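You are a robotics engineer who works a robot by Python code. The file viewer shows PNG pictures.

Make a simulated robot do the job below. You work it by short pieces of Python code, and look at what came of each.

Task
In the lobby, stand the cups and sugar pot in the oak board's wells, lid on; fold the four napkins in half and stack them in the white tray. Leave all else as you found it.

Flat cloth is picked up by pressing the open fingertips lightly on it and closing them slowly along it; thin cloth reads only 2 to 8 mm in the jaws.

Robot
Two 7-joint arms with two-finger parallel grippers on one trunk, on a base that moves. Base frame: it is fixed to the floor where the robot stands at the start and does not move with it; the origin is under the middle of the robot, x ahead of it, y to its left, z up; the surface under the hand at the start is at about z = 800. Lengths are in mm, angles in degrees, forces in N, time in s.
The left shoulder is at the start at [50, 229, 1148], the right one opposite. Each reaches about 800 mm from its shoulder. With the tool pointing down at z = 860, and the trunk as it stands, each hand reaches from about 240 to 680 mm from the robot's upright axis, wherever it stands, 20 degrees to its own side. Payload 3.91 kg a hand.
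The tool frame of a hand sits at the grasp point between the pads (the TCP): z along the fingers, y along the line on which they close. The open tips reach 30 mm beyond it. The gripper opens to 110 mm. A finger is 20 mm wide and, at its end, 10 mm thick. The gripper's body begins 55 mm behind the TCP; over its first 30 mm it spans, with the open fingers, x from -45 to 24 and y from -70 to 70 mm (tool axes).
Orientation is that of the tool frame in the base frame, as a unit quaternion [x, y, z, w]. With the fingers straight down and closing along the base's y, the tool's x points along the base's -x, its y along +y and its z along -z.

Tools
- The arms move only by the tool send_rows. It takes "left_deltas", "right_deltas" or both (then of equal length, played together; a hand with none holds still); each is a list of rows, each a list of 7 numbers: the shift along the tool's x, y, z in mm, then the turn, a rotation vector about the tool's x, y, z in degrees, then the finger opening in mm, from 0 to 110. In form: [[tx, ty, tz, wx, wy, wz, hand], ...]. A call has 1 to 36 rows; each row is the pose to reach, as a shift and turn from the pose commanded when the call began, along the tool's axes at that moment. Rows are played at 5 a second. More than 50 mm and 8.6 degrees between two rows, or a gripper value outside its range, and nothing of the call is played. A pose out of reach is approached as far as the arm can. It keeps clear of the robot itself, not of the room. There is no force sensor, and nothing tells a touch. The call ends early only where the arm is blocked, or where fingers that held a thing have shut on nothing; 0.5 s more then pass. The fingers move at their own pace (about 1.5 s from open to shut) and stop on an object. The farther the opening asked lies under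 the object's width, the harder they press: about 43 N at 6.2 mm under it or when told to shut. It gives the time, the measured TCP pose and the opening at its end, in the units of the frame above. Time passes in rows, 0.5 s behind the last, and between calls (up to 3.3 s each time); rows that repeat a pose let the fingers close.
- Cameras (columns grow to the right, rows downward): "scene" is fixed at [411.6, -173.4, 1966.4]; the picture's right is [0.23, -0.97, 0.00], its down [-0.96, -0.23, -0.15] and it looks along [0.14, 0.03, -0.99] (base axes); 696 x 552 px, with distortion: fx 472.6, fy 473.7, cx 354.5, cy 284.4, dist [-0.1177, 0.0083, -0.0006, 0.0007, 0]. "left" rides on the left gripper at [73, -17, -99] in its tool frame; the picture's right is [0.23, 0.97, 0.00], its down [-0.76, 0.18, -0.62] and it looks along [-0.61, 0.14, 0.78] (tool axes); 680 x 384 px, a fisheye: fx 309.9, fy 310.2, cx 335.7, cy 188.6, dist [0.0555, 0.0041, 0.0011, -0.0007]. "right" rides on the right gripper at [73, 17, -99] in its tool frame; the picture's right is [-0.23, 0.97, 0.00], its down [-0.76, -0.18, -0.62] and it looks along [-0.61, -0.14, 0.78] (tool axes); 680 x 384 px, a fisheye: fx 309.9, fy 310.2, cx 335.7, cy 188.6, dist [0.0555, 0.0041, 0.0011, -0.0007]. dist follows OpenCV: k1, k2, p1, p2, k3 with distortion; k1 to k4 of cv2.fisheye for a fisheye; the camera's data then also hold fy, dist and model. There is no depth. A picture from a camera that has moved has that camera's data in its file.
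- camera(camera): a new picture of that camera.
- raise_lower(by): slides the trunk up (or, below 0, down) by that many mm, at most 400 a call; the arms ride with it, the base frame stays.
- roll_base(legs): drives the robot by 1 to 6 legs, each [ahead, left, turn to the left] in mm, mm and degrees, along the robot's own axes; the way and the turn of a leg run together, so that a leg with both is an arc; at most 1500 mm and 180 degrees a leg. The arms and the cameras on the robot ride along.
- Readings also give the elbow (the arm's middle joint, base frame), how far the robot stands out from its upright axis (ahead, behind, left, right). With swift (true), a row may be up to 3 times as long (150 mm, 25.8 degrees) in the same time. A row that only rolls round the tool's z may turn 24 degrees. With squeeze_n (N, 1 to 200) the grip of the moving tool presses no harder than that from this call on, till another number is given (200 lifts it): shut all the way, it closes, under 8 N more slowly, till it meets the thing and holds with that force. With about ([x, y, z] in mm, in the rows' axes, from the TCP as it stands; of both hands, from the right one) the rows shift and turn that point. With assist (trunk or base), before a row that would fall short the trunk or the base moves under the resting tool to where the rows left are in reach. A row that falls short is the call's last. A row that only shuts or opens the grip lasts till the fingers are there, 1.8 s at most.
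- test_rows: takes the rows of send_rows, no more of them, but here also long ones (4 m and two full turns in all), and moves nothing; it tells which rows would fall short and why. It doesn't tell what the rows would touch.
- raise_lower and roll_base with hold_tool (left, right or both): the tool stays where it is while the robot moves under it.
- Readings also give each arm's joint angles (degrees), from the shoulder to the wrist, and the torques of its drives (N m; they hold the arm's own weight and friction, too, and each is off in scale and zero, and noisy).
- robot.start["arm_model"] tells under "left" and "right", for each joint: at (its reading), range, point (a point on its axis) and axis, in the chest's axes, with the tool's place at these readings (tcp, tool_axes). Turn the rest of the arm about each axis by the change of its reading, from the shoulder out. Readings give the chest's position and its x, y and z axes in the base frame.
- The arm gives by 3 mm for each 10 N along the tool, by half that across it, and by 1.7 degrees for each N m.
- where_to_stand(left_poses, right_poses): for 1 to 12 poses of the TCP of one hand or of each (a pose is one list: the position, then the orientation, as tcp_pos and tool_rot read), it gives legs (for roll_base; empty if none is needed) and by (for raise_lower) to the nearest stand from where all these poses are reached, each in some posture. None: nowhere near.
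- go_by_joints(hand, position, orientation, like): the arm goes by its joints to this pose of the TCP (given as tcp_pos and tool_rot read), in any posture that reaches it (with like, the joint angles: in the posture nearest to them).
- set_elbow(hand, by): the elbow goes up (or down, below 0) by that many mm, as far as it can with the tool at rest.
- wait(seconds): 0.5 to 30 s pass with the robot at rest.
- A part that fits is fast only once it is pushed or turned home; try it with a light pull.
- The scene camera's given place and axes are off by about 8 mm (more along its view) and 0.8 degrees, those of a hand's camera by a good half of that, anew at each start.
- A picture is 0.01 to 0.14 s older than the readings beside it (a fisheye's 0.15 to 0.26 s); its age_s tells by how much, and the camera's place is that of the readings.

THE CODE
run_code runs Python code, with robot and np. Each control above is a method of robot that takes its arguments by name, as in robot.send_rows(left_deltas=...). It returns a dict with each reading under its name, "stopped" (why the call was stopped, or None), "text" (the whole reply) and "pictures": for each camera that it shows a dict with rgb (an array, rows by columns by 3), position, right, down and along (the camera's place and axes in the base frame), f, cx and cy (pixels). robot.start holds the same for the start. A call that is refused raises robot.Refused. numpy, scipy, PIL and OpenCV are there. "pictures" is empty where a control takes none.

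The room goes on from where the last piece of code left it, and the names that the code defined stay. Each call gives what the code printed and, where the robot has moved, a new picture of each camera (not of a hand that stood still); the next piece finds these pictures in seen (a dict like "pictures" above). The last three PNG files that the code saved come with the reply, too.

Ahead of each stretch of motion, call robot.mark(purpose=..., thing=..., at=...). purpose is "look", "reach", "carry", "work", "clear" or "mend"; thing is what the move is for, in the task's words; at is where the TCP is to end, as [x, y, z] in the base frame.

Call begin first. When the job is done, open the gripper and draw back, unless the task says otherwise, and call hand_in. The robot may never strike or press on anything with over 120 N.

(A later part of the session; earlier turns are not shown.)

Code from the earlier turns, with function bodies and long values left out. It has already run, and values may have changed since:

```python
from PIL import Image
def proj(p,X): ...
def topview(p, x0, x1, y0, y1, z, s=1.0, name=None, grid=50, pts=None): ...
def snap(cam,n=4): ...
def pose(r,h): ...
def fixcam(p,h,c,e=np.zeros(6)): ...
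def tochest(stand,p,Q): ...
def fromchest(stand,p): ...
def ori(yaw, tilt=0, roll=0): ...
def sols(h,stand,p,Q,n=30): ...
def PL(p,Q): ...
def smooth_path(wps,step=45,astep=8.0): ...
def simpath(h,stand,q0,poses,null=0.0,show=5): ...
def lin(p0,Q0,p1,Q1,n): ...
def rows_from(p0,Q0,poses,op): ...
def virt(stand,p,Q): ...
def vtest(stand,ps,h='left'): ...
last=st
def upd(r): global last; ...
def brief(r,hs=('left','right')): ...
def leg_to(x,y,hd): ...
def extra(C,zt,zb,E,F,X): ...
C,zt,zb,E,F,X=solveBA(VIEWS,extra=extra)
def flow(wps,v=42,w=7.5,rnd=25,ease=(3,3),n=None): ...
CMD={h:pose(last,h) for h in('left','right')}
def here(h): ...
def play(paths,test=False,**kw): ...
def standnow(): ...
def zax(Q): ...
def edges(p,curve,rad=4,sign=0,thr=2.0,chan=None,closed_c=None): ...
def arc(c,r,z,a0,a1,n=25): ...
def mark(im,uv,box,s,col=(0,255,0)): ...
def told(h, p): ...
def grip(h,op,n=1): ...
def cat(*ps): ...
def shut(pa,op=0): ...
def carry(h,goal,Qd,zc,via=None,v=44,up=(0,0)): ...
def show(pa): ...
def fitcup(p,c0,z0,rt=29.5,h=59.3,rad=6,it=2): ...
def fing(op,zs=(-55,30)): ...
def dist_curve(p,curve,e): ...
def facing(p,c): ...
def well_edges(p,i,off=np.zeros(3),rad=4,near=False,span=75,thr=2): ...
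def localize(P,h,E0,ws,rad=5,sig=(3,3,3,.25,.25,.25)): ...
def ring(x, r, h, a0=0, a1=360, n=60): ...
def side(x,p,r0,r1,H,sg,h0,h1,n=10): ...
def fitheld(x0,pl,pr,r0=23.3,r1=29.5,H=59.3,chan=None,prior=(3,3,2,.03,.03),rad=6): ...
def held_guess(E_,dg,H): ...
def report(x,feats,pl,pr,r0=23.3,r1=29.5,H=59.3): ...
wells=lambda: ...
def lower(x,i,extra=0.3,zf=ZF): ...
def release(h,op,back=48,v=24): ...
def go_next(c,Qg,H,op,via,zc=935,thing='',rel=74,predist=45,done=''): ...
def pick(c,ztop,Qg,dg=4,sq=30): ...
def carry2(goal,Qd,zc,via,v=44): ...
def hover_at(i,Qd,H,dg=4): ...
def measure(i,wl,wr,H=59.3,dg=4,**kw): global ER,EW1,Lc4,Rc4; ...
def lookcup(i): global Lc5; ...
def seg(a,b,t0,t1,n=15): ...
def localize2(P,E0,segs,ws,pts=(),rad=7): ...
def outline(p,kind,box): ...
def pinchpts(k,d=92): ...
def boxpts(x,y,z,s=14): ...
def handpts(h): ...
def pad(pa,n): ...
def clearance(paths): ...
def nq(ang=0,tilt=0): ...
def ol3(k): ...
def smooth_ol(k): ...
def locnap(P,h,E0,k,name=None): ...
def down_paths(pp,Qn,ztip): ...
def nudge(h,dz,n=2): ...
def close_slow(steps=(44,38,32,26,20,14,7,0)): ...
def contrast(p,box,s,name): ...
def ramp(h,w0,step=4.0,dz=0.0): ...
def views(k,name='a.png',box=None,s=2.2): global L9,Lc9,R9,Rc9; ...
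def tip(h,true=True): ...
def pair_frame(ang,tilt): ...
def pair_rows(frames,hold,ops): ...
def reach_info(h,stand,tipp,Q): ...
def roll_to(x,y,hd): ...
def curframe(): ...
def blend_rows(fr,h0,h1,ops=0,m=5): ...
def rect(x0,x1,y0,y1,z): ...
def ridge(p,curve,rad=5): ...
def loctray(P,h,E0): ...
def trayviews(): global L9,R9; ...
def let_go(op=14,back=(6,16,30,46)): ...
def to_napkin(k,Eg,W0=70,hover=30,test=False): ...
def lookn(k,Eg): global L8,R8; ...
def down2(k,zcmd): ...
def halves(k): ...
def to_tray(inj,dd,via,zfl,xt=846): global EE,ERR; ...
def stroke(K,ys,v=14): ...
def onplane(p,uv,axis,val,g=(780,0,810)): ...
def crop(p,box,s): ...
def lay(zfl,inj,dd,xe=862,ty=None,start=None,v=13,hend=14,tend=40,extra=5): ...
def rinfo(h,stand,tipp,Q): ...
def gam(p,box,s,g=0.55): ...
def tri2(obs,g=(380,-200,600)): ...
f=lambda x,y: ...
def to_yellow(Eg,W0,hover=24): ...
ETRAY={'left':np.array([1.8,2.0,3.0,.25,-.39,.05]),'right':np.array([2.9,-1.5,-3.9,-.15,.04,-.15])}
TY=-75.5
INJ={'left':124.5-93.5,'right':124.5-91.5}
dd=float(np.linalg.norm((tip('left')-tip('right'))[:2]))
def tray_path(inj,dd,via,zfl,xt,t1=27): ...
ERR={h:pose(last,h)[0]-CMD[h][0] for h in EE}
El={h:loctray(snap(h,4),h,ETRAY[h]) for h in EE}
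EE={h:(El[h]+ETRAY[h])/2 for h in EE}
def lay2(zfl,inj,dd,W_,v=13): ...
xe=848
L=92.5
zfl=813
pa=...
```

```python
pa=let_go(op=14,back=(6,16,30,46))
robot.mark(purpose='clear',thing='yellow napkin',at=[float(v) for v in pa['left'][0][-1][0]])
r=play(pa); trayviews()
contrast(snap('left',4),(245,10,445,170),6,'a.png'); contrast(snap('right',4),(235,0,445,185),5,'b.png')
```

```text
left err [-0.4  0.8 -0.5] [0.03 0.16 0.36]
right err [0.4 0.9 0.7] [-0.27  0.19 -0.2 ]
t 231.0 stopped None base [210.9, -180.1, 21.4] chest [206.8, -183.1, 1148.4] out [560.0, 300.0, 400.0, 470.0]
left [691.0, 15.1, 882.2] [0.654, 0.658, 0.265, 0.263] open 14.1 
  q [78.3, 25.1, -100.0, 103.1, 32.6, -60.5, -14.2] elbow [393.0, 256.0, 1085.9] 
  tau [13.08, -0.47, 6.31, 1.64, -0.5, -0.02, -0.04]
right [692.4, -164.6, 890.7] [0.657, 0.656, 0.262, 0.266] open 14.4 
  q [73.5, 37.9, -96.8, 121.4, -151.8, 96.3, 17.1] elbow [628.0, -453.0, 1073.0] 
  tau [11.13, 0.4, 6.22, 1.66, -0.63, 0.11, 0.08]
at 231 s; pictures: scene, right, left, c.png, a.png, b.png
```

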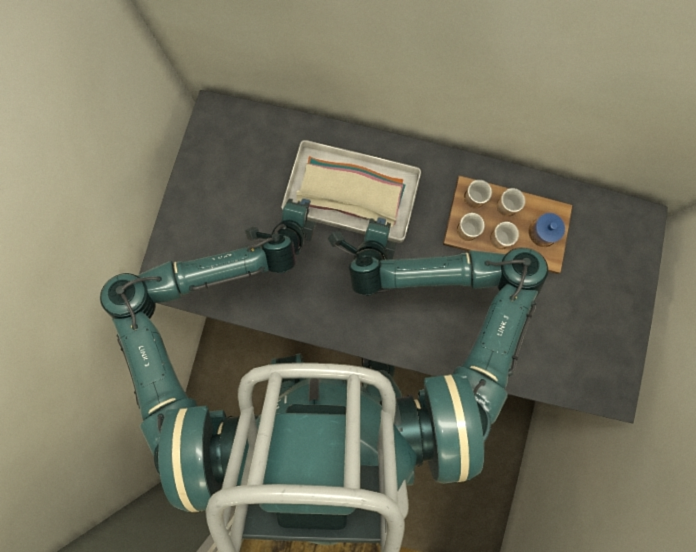

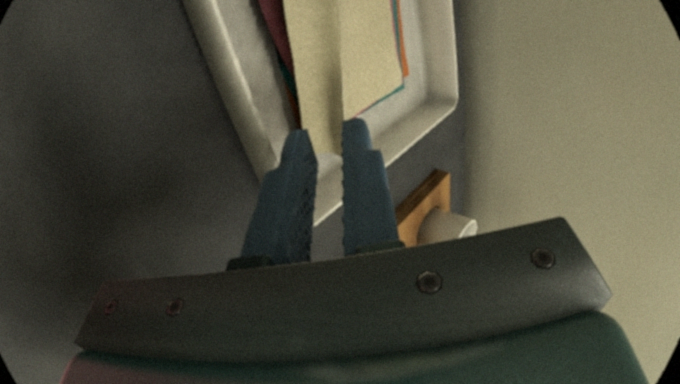

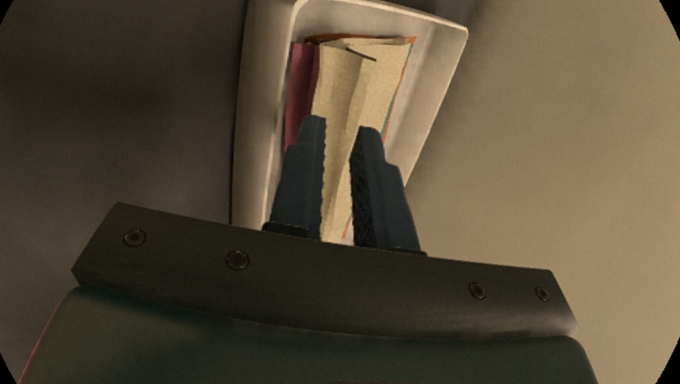

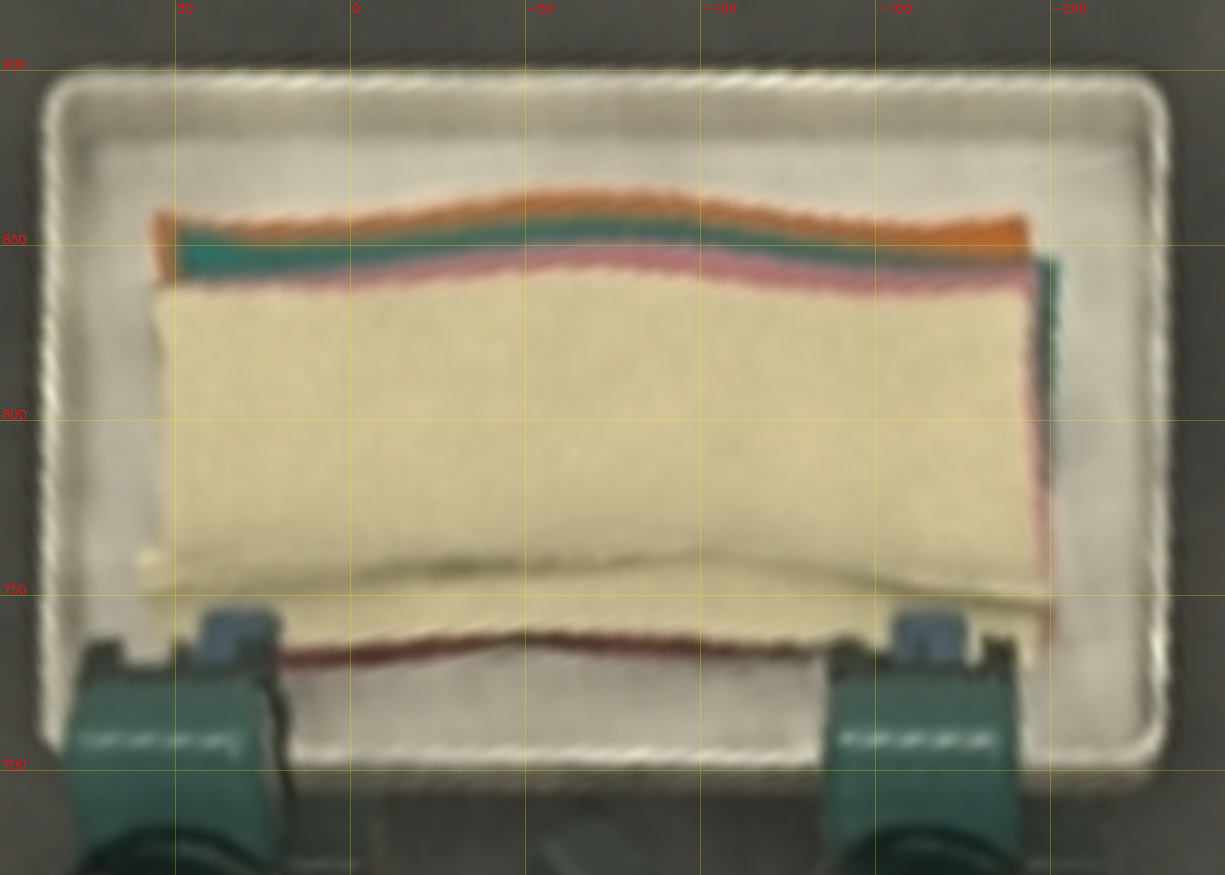

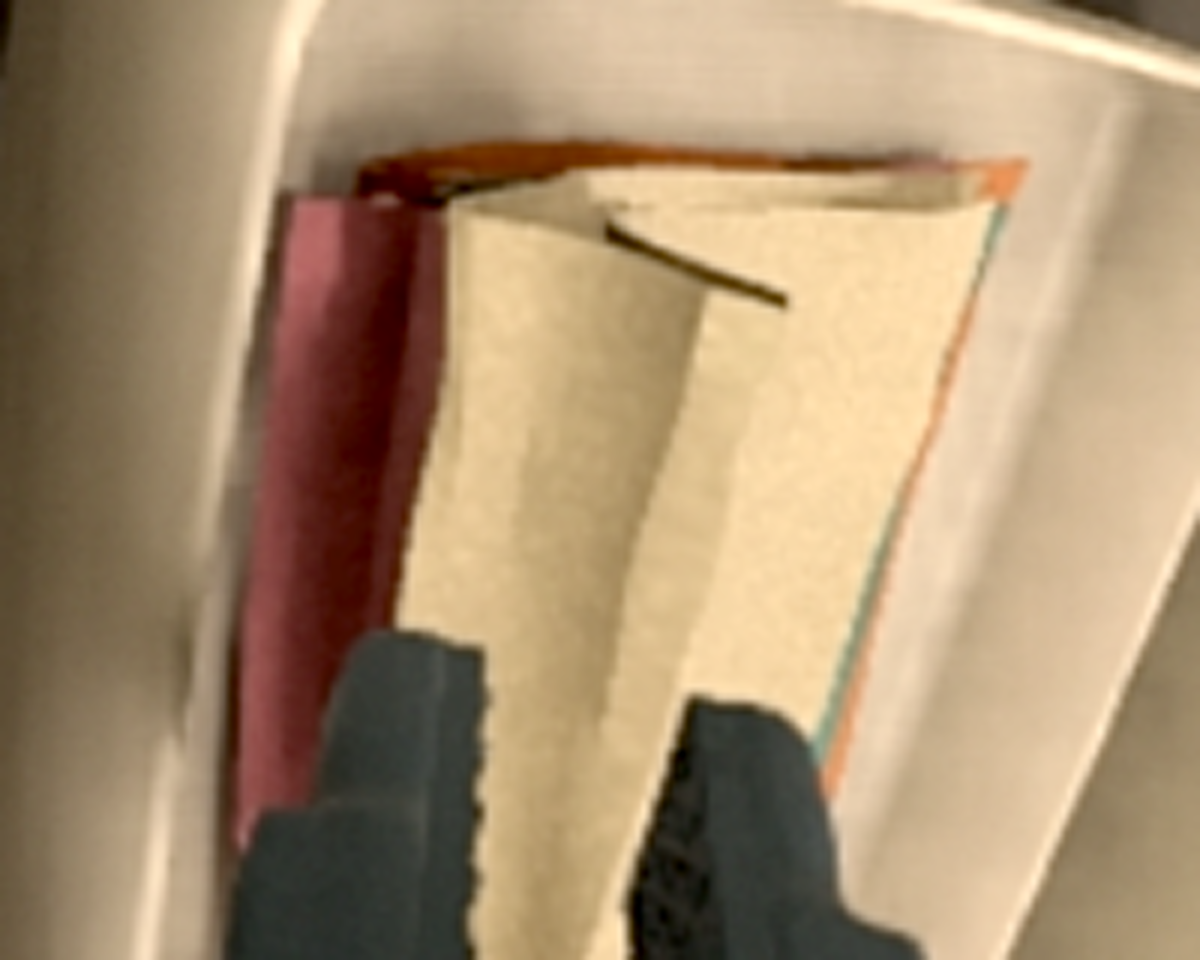

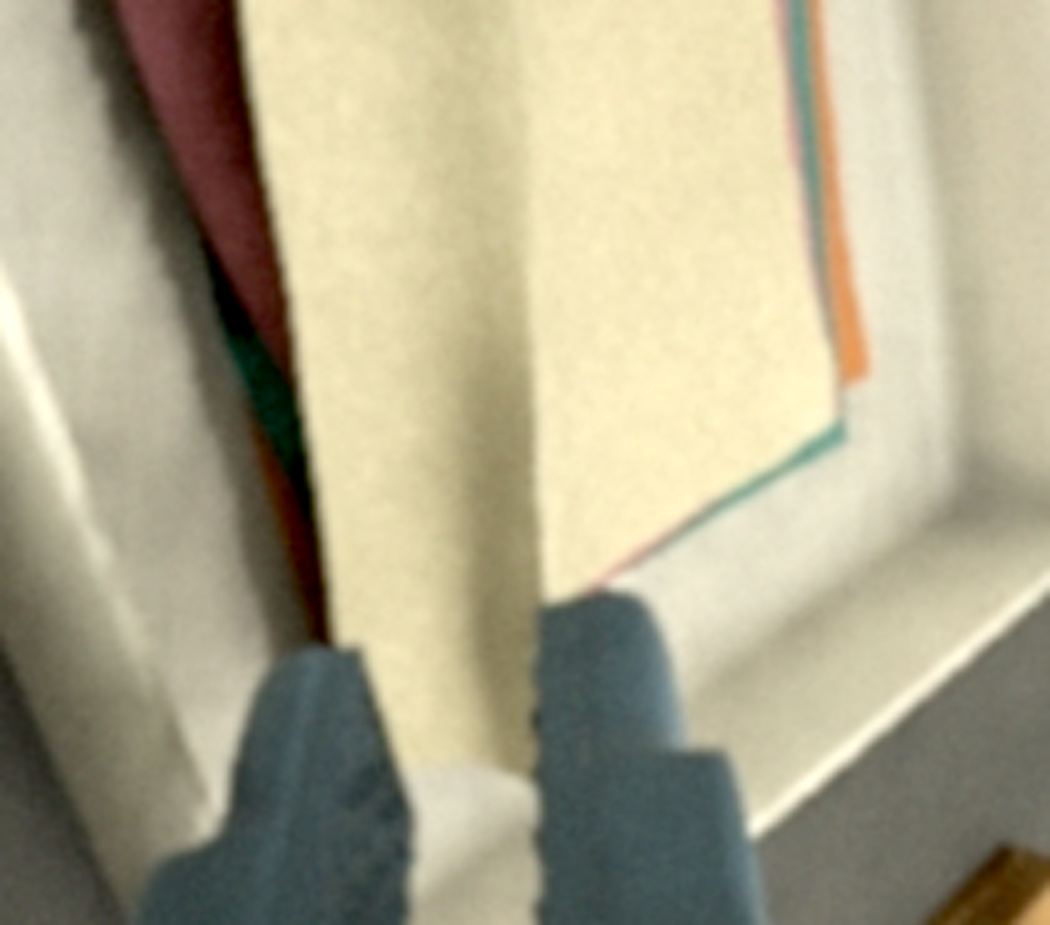

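```python
L9=snap('left',6); R9=snap('right',6); S9=snap('scene',10)
Lc9=fixcam(L9,'left',C['left'],EE['left']); Rc9=fixcam(R9,'right',C['right'],EE['right']); Sc9=fixcam(S9,'scene',C['scene'])
def sc_uv(x,y,z=808): return proj(Sc9,np.array([[x,y,z]],float))[0]
fl=lambda x,y:(np.array([x,y])+.5)/6-.5+[245,10]
fr_=lambda x,y:(np.array([x,y])+.5)/5-.5+[235,0]
for nm,px in dict(fold=(450,205),valley=(705,287),ridge=(788,302),foot=(608,230),bend=(585,172),topfar=(1000,200),botfar=(975,172),pfold=(290,195),ofold=(355,175),ofar=(1030,158)).items():
    print(nm,[onplane(Lc9,fl(*px),2,z).round(0).tolist() for z in(806,816,826,836,846,856,866)])
print('ridge L',tri2([(Lc9,fl(788,302)),(Sc9,sc_uv(762,61))],(750,50,840)))
print('ridge R',tri2([(Rc9,fr_(540,790)),(Sc9,sc_uv(747,-200))],(750,-190,840)))
print('fold R',tri2([(Rc9,fr_(405,765)),(Sc9,sc_uv(729,-194))],(750,-190,840)))
Image.fromarray(np.vstack([topview(p,700,870,-230,80,835,3.3,grid=25) for p in (Lc9,Sc9,Rc9)])).save('c.png')
```

```text
fold [[746.0, 45.0, 806.0], [736.0, 48.0, 816.0], [726.0, 51.0, 826.0], [716.0, 54.0, 836.0], [707.0, 57.0, 846.0], [697.0, 60.0, 856.0], [687.0, 63.0, 866.0]]
valley [[790.0, 36.0, 806.0], [777.0, 40.0, 816.0], [764.0, 43.0, 826.0], [751.0, 47.0, 836.0], [738.0, 51.0, 846.0], [725.0, 54.0, 856.0], [712.0, 58.0, 866.0]]
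ridge [[808.0, 34.0, 806.0], [793.0, 38.0, 816.0], [779.0, 42.0, 826.0], [765.0, 46.0, 836.0], [751.0, 49.0, 846.0], [736.0, 53.0, 856.0], [722.0, 57.0, 866.0]]
foot [[770.0, 43.0, 806.0], [759.0, 46.0, 816.0], [747.0, 49.0, 826.0], [736.0, 52.0, 836.0], [724.0, 56.0, 846.0], [713.0, 59.0, 856.0], [701.0, 62.0, 866.0]]
bend [[764.0, 50.0, 806.0], [753.0, 52.0, 816.0], [742.0, 55.0, 826.0], [731.0, 58.0, 836.0], [720.0, 60.0, 846.0], [709.0, 63.0, 856.0], [698.0, 66.0, 866.0]]
topfar [[850.0, 50.0, 806.0], [833.0, 53.0, 816.0], [815.0, 56.0, 826.0], [798.0, 58.0, 836.0], [781.0, 61.0, 846.0], [763.0, 63.0, 856.0], [746.0, 66.0, 866.0]]
botfar [[841.0, 54.0, 806.0], [824.0, 56.0, 816.0], [808.0, 59.0, 826.0], [791.0, 61.0, 836.0], [774.0, 63.0, 846.0], [758.0, 66.0, 856.0], [741.0, 68.0, 866.0]]
pfold [[725.0, 46.0, 806.0], [717.0, 49.0, 816.0], [708.0, 52.0, 826.0], [700.0, 55.0, 836.0], [692.0, 58.0, 846.0], [684.0, 61.0, 856.0], [675.0, 64.0, 866.0]]
ofold [[732.0, 48.0, 806.0], [724.0, 51.0, 816.0], [715.0, 54.0, 826.0], [706.0, 57.0, 836.0], [697.0, 60.0, 846.0], [688.0, 62.0, 856.0], [680.0, 65.0, 866.0]]
ofar [[854.0, 57.0, 806.0], [837.0, 59.0, 816.0], [819.0, 61.0, 826.0], [801.0, 63.0, 836.0], [784.0, 66.0, 846.0], [766.0, 68.0, 856.0], [749.0, 70.0, 866.0]]
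ridge L (array([748.,  50., 848.]), array([ 0.2, -0.2,  0.9,  0.8]))
ridge R (array([ 739., -199.,  838.]), array([-0.1,  0.1, -0.1, -0.6]))
fold R (array([ 728., -192.,  828.]), array([-0.4,  0.4, -0.4, -2. ]))
at 231 s; pictures: c.png
```

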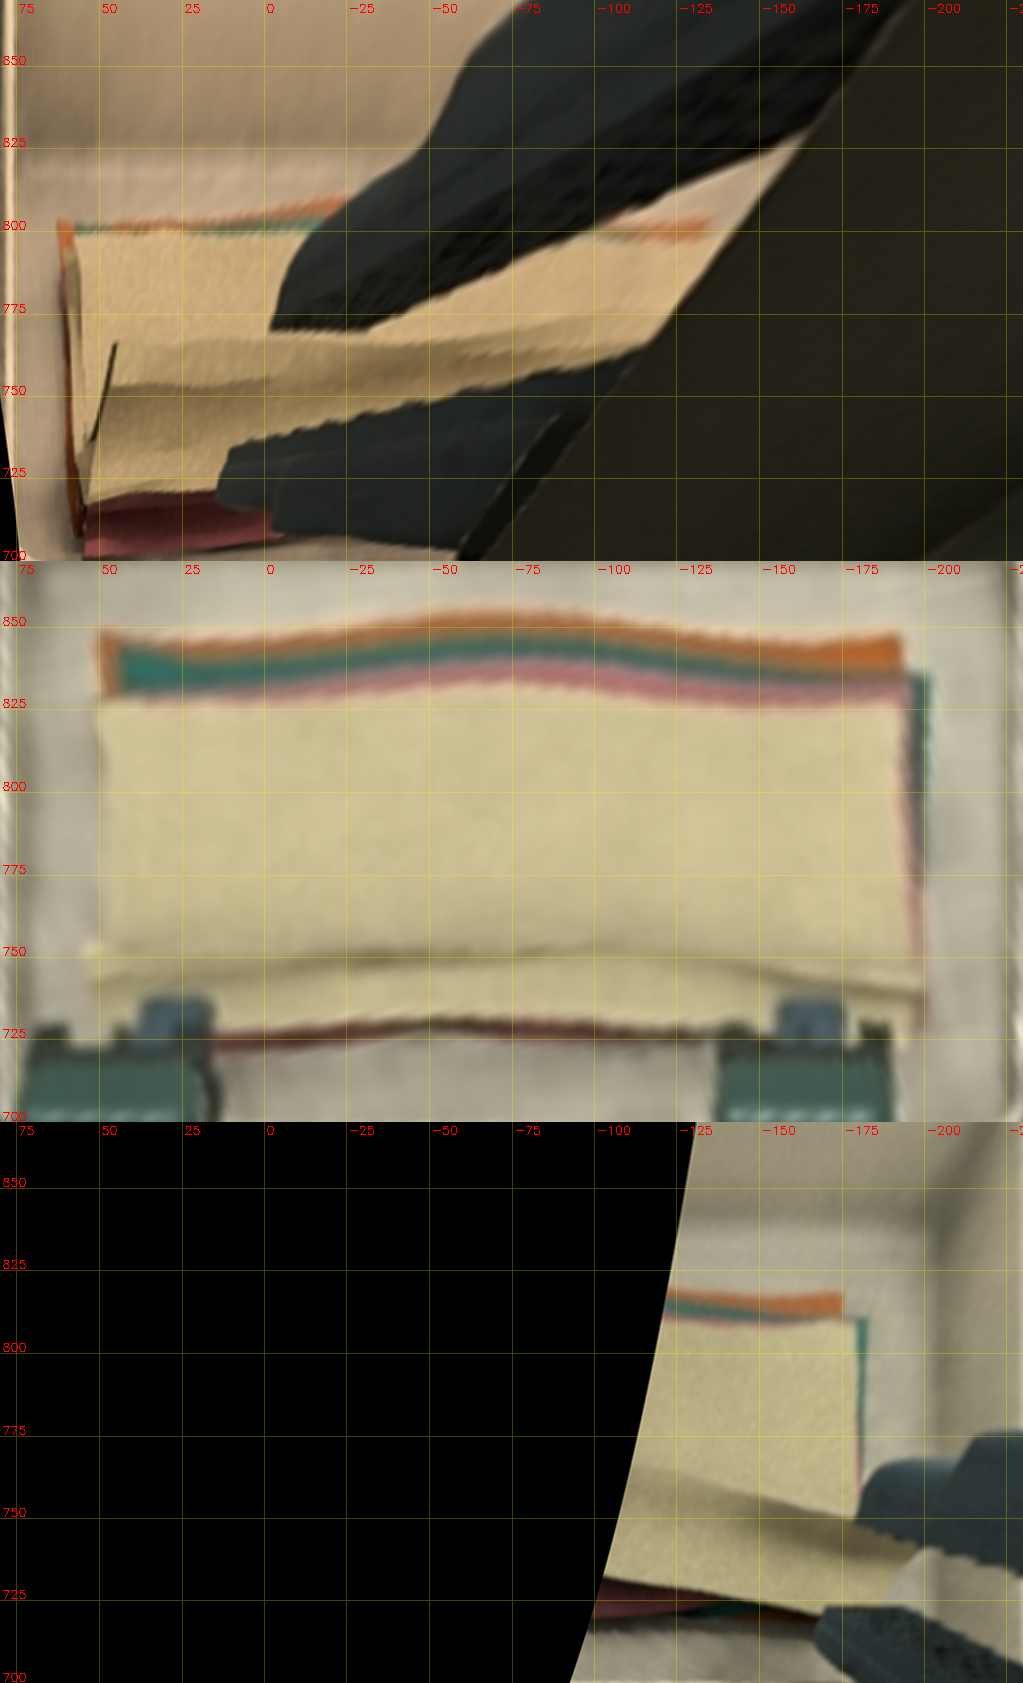

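```python
ERR={h:pose(last,h)[0]-CMD[h][0] for h in EE}
def pat(W_,ys,dx,ops,v=16):
    c0,F0,h0=curframe(); cy=(ys['left']+ys['right'])/2
    wp=[(c0,F0,0)]+[(np.array([x,cy,z]),pair_frame(0,t),0) for x,z,t in W_]
    fr,_=flow(wp,v=v,w=6,ease=(1,3),rnd=6); out={}
    for h in ys:
        ps=[]
        for i,(c,F_) in enumerate(fr):
            w=min(1,(i+1)/4); off=np.array([dx[h],ys[h]-cy,0])*w+F_.apply(h0[h])*(1-w); Q=F_*ori(-90)
            ps.append((c+off-30*zax(Q)-EE[h][:3]-ERR[h],Q))
        out[h]=(ps,[ops]*len(ps))
    return out,fr
pa,fr=pat([(738,870,28),(751,864,20),(751,850,20),(748,826,20)],{'left':14,'right':-155},{'left':0,'right':-3},0)
for h in pa:
    p1,Q1=pa[h][0][-1]; pa[h][0].extend([(p1+[0,0,4],Q1),(p1+[-2,0,14],Q1),(p1+[-6,0,28],Q1),(p1+[-12,0,40],Q1)]); pa[h][1].extend([0]*4)
print([np.round(c[[0,2]]).tolist() for c,F_ in fr]); print(clearance(pa)); play(pa,test=True)
for h in pa: simpath(h,standnow(),last[h+'_joint angles'],pa[h][0],0.02,4)
```

```text
[[719.0, 865.0], [727.0, 867.0], [735.0, 869.0], [743.0, 867.0], [750.0, 861.0], [751.0, 848.0], [749.0, 837.0], [748.0, 830.0], [748.0, 826.0]]
[31, 28, 24, 20, 20, 20, 20, 20, 20, 20, 20, 20, 20]
13 rows: every row is in reach
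0 [697.  13. 885.] [ 79.  23. -99. 100.  38. -60. -18.] [ 398.  251. 1091.] 0.0
4 [738.  11. 887.] [ 83.  11. -95.  75.  70. -67. -43.] [ 439.  198. 1109.] 0.0
8 [736.  11. 852.] [ 79.  10. -95.  72.  67. -65. -44.] [ 438.  193. 1087.] 0.0
12 [724.  11. 892.] [ 82.  13. -92.  79.  68. -70. -42.] [ 433.  207. 1103.] 0.0
0 [ 696. -163.  892.] [  74.   39.  -95.  120. -148.   95.   15.] [ 629. -455. 1076.] 0.0
4 [ 733. -154.  893.] [  76.   38.  -87.  104. -123.   87.   -2.] [ 632. -452. 1088.] 0.0
8 [ 731. -154.  858.] [  73.   38.  -89.  102. -125.   83.   -1.] [ 630. -450. 1073.] 0.0
12 [ 719. -154.  898.] [  76.   39.  -87.  107. -122.   88.    0.] [ 633. -453. 1090.] 0.0
at 231 s; pictures: scene
```

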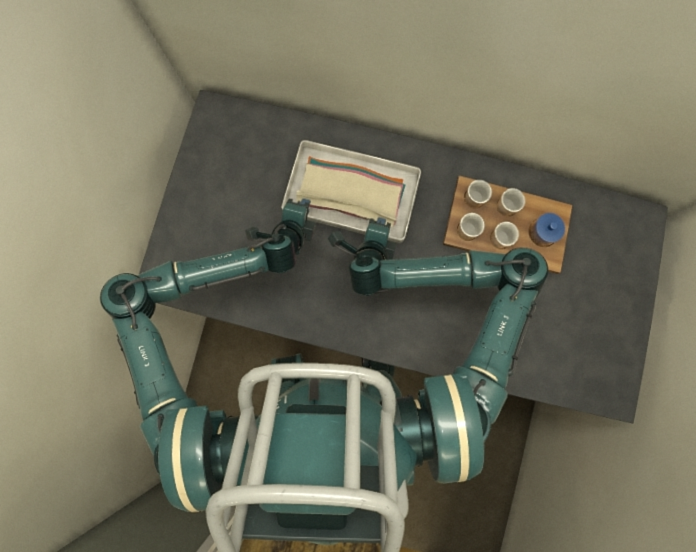

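```python
robot.mark(purpose='work',thing='yellow napkin (press its fold flat)',at=[736.,11.,852.])
r=play(pa)
L9=snap('left',6); R9=snap('right',6); S9=snap('scene',10)
Lc9=fixcam(L9,'left',C['left'],EE['left']); Rc9=fixcam(R9,'right',C['right'],EE['right']); Sc9=fixcam(S9,'scene',C['scene'])
contrast(L9,(245,10,465,180),5,'a.png'); contrast(R9,(235,0,465,185),5,'b.png')
Image.fromarray(np.vstack([topview(p,700,870,-230,80,835,3.3,grid=25) for p in (Lc9,Sc9,Rc9)])).save('c.png'); print(Lc9['position'],Rc9['position'])
```

```text
left err [-0.1  0.1  0.1] [-0.15  0.13 -0.11]
right err [0.2 0.2 0.1] [ 0.07 -0.11  0.09]
t 234.2 stopped None base [210.9, -180.1, 21.4] chest [206.8, -183.2, 1148.4] out [600.0, 300.0, 340.0, 470.0]
left [723.9, 11.3, 891.8] [0.697, 0.696, 0.121, 0.123] open 0.0 
  q [84.1, 13.5, -95.9, 79.1, 70.8, -68.1, -41.1] elbow [435.2, 207.1, 1114.9] 
  tau [15.05, -0.66, 6.01, 0.7, -0.25, 0.09, -0.03]
right [719.6, -153.7, 897.7] [0.696, 0.697, 0.124, 0.123] open 0.0 
  q [76.0, 38.3, -86.0, 106.7, -122.0, 88.4, -0.2] elbow [631.0, -453.9, 1088.2] 
  tau [12.88, 0.01, 6.69, 0.49, -0.38, -0.11, -0.04]
[675.23  83.51 981.59] [709.01 -86.17 988.83]
at 234 s; pictures: scene, right, left, a.png, b.png, c.png
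```

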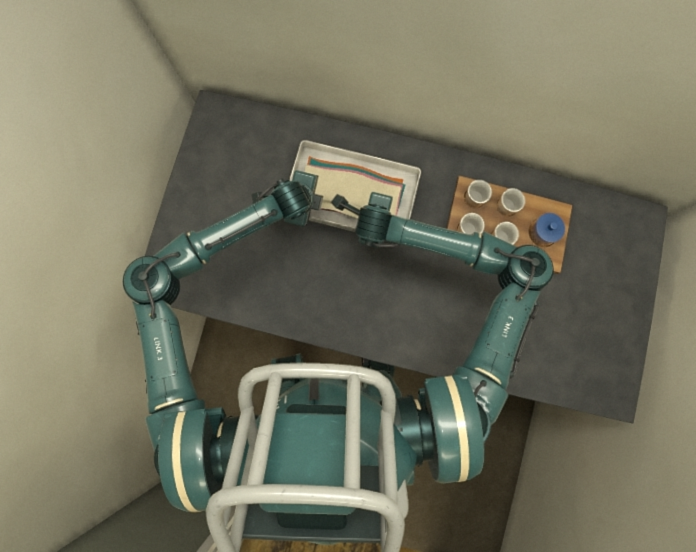

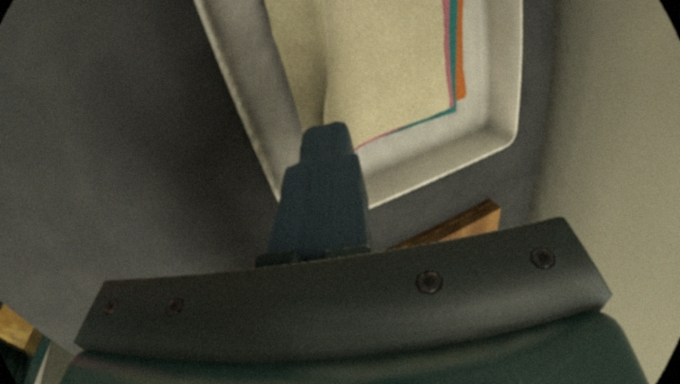

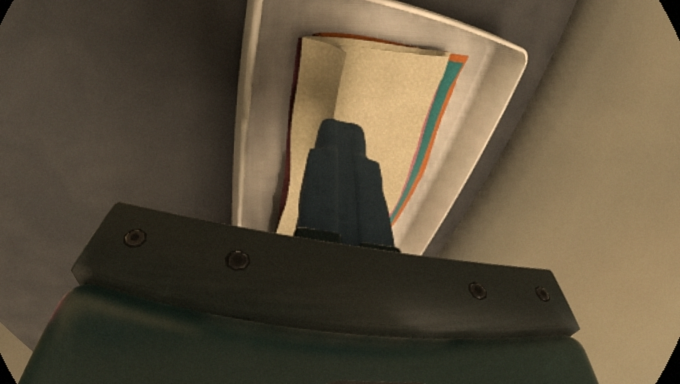

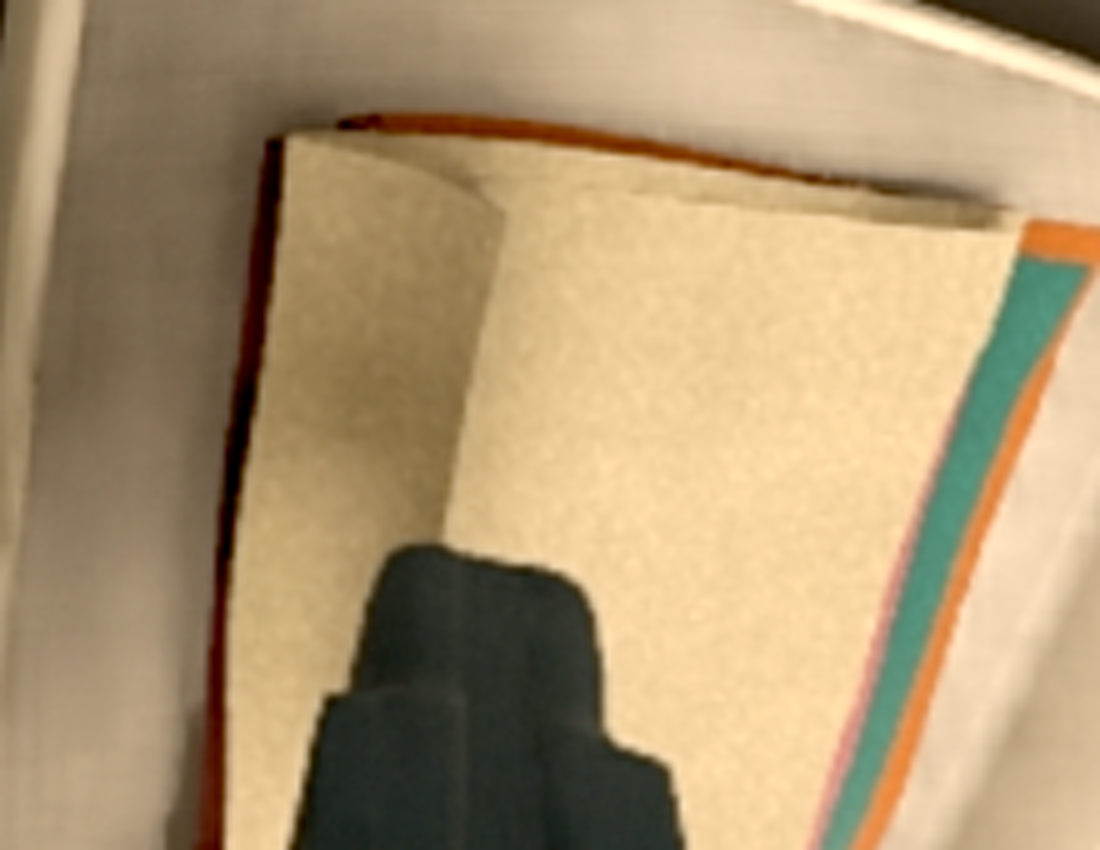

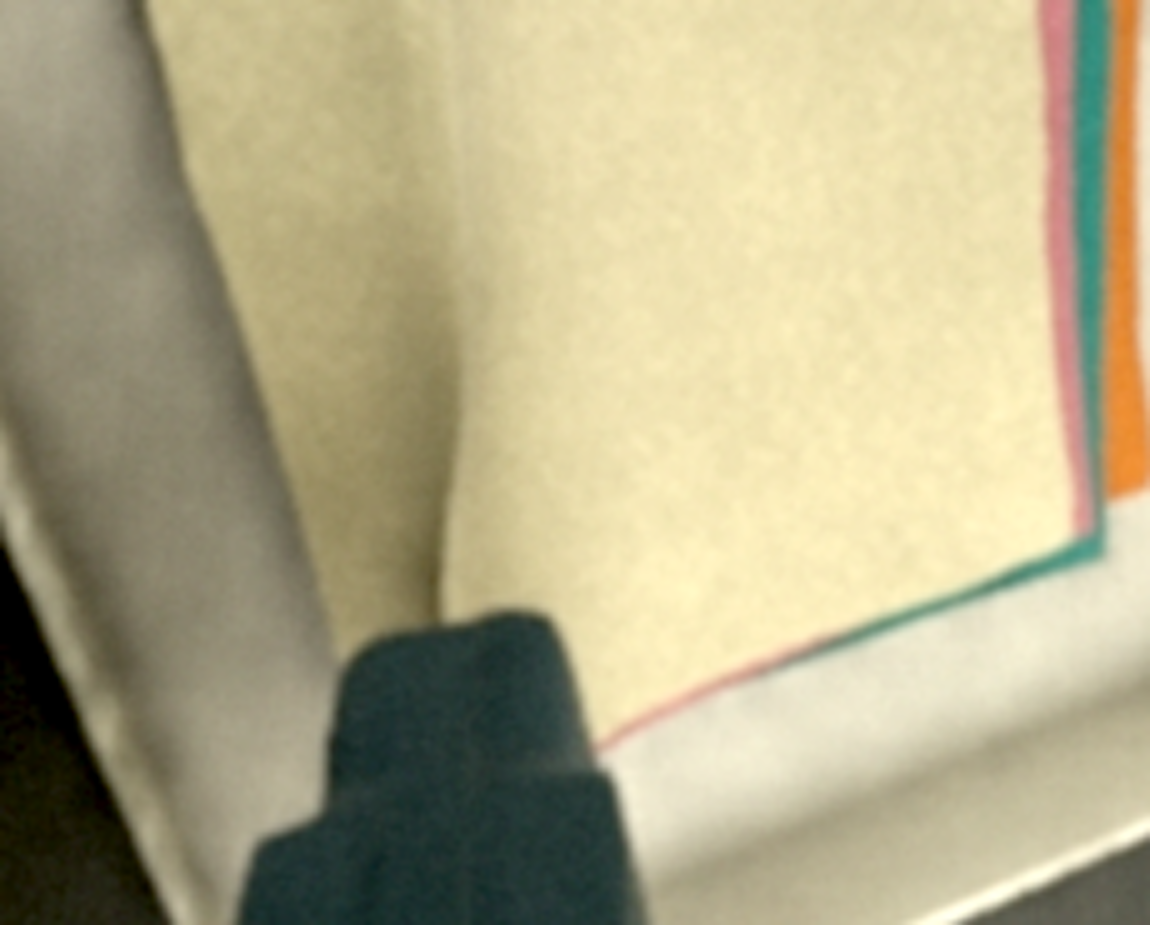

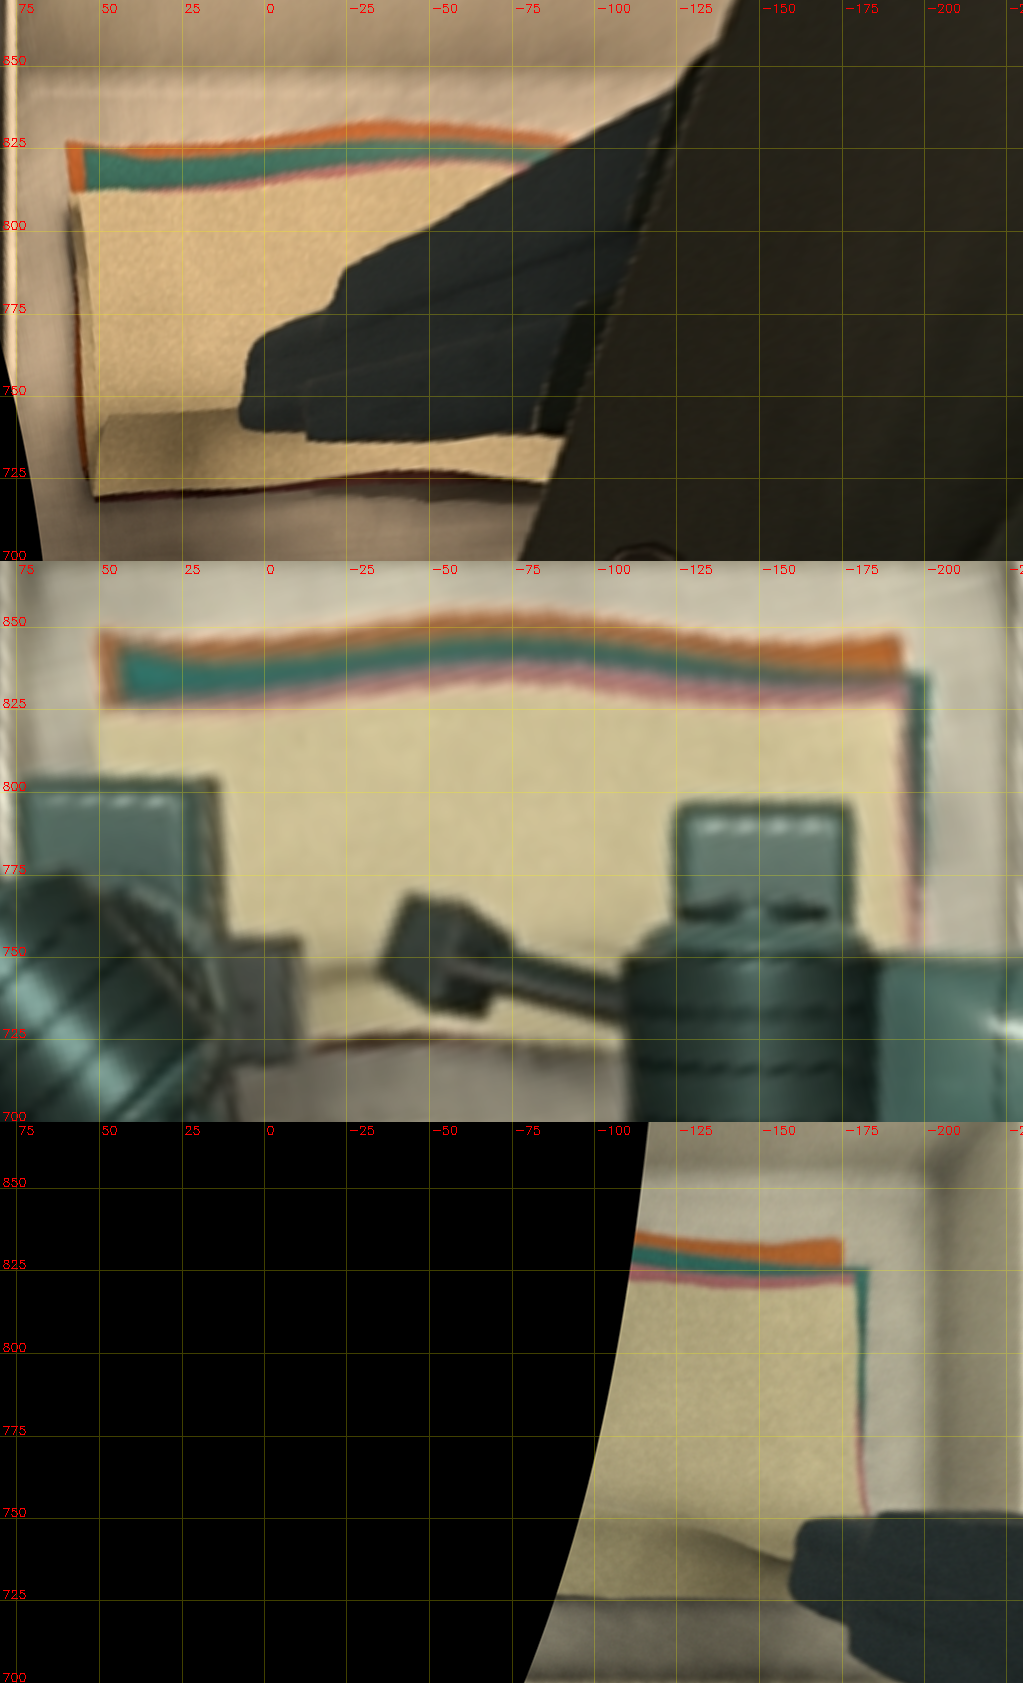

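```python
c0,F0,h0=curframe()
c1=np.array([640.,-70,930]); F1=pair_frame(0,28); h1={'left':np.array([0,105.,0]),'right':np.array([0,-105.,0])}
fr,_=flow([(c0,F0,0),(c0+[-22,0,28],pair_frame(0,22),0),(c1,F1,0)],v=30,ease=(2,2),rnd=15)
pa=blend_rows(fr,h0,h1,np.array([0]+[80]*(len(fr)-1),float),m=len(fr)); show(pa['left']); print(clearance(pa))
for h in pa: simpath(h,standnow(),last[h+'_joint angles'],pa[h][0],0.02,3)
robot.mark(purpose='clear',thing='napkins in the white tray',at=[float(v) for v in pa['left'][0][-1][0]])
r=play(pa)
L9=snap('left',6); R9=snap('right',6); S9=snap('scene',10)
Lc9=fixcam(L9,'left',C['left'],EE['left']); Rc9=fixcam(R9,'right',C['right'],EE['right']); Sc9=fixcam(S9,'scene',C['scene'])
topview(Sc9,660,930,-660,110,815,1.8,'a.png',grid=0)
contrast(R9,(200,0,520,230),4,'b.png')
Image.fromarray(np.vstack([topview(p,700,870,-230,80,835,3.3,grid=25) for p in (Lc9,Sc9,Rc9)])).save('c.png'); print(Lc9['position'],Rc9['position'])
```

```text
6 [[718, 14, 900], [704, 17, 914], [679, 21, 929], [652, 25, 942], [633, 29, 950], [624, 32, 954]]
[26, 33, 40, 47, 54, 61]
0 [718.  14. 900.] [ 85.  15. -95.  82.  70. -69. -40.] [ 430.  215. 1118.] 0.1
3 [652.  25. 942.] [ 88.  27. -94. 105.  64. -72. -28.] [ 391.  266. 1136.] 0.0
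5 [624.  32. 954.] [ 88.  32. -93. 114.  62. -74. -25.] [ 372.  284. 1139.] 0.1
0 [ 713. -158.  905.] [  76.   40.  -86.  109. -122.   90.    1.] [ 631. -458. 1091.] 0.1
3 [ 649. -167.  947.] [  80.   40.  -85.  126. -123.  100.   14.] [ 633. -460. 1105.] 0.0
5 [ 623. -174.  960.] [  81.   39.  -85.  132. -123.  104.   19.] [ 635. -456. 1109.] 0.0
left err [-0.4 -0.4  0.6] [ 0.2   0.01 -0.12]
right err [0.2 0.3 0.6] [-0.06  0.18  0.24]
t 235.9 stopped None base [210.9, -180.1, 21.4] chest [206.8, -183.3, 1148.0] out [530.0, 300.0, 440.0, 470.0]
left [623.8, 31.8, 954.6] [0.687, 0.685, 0.172, 0.17] open 80.4 
  q [90.7, 32.0, -95.6, 114.2, 62.8, -72.4, -23.8] elbow [373.0, 284.0, 1149.0] 
  tau [11.71, 0.9, 5.87, 0.29, -0.53, 0.11, 0.03]
right [622.8, -173.6, 960.5] [0.685, 0.688, 0.17, 0.17] open 79.5 
  q [83.3, 39.3, -87.5, 131.8, -121.1, 102.6, 19.8] elbow [635.1, -457.1, 1119.0] 
  tau [10.38, 0.32, 5.88, 0.63, -0.55, 0.12, 0.12]
[ 563.28  104.13 1036.6 ] [ 599.6  -105.85 1048.77]
at 236 s; pictures: scene, right, left, a.png, b.png, c.png
```

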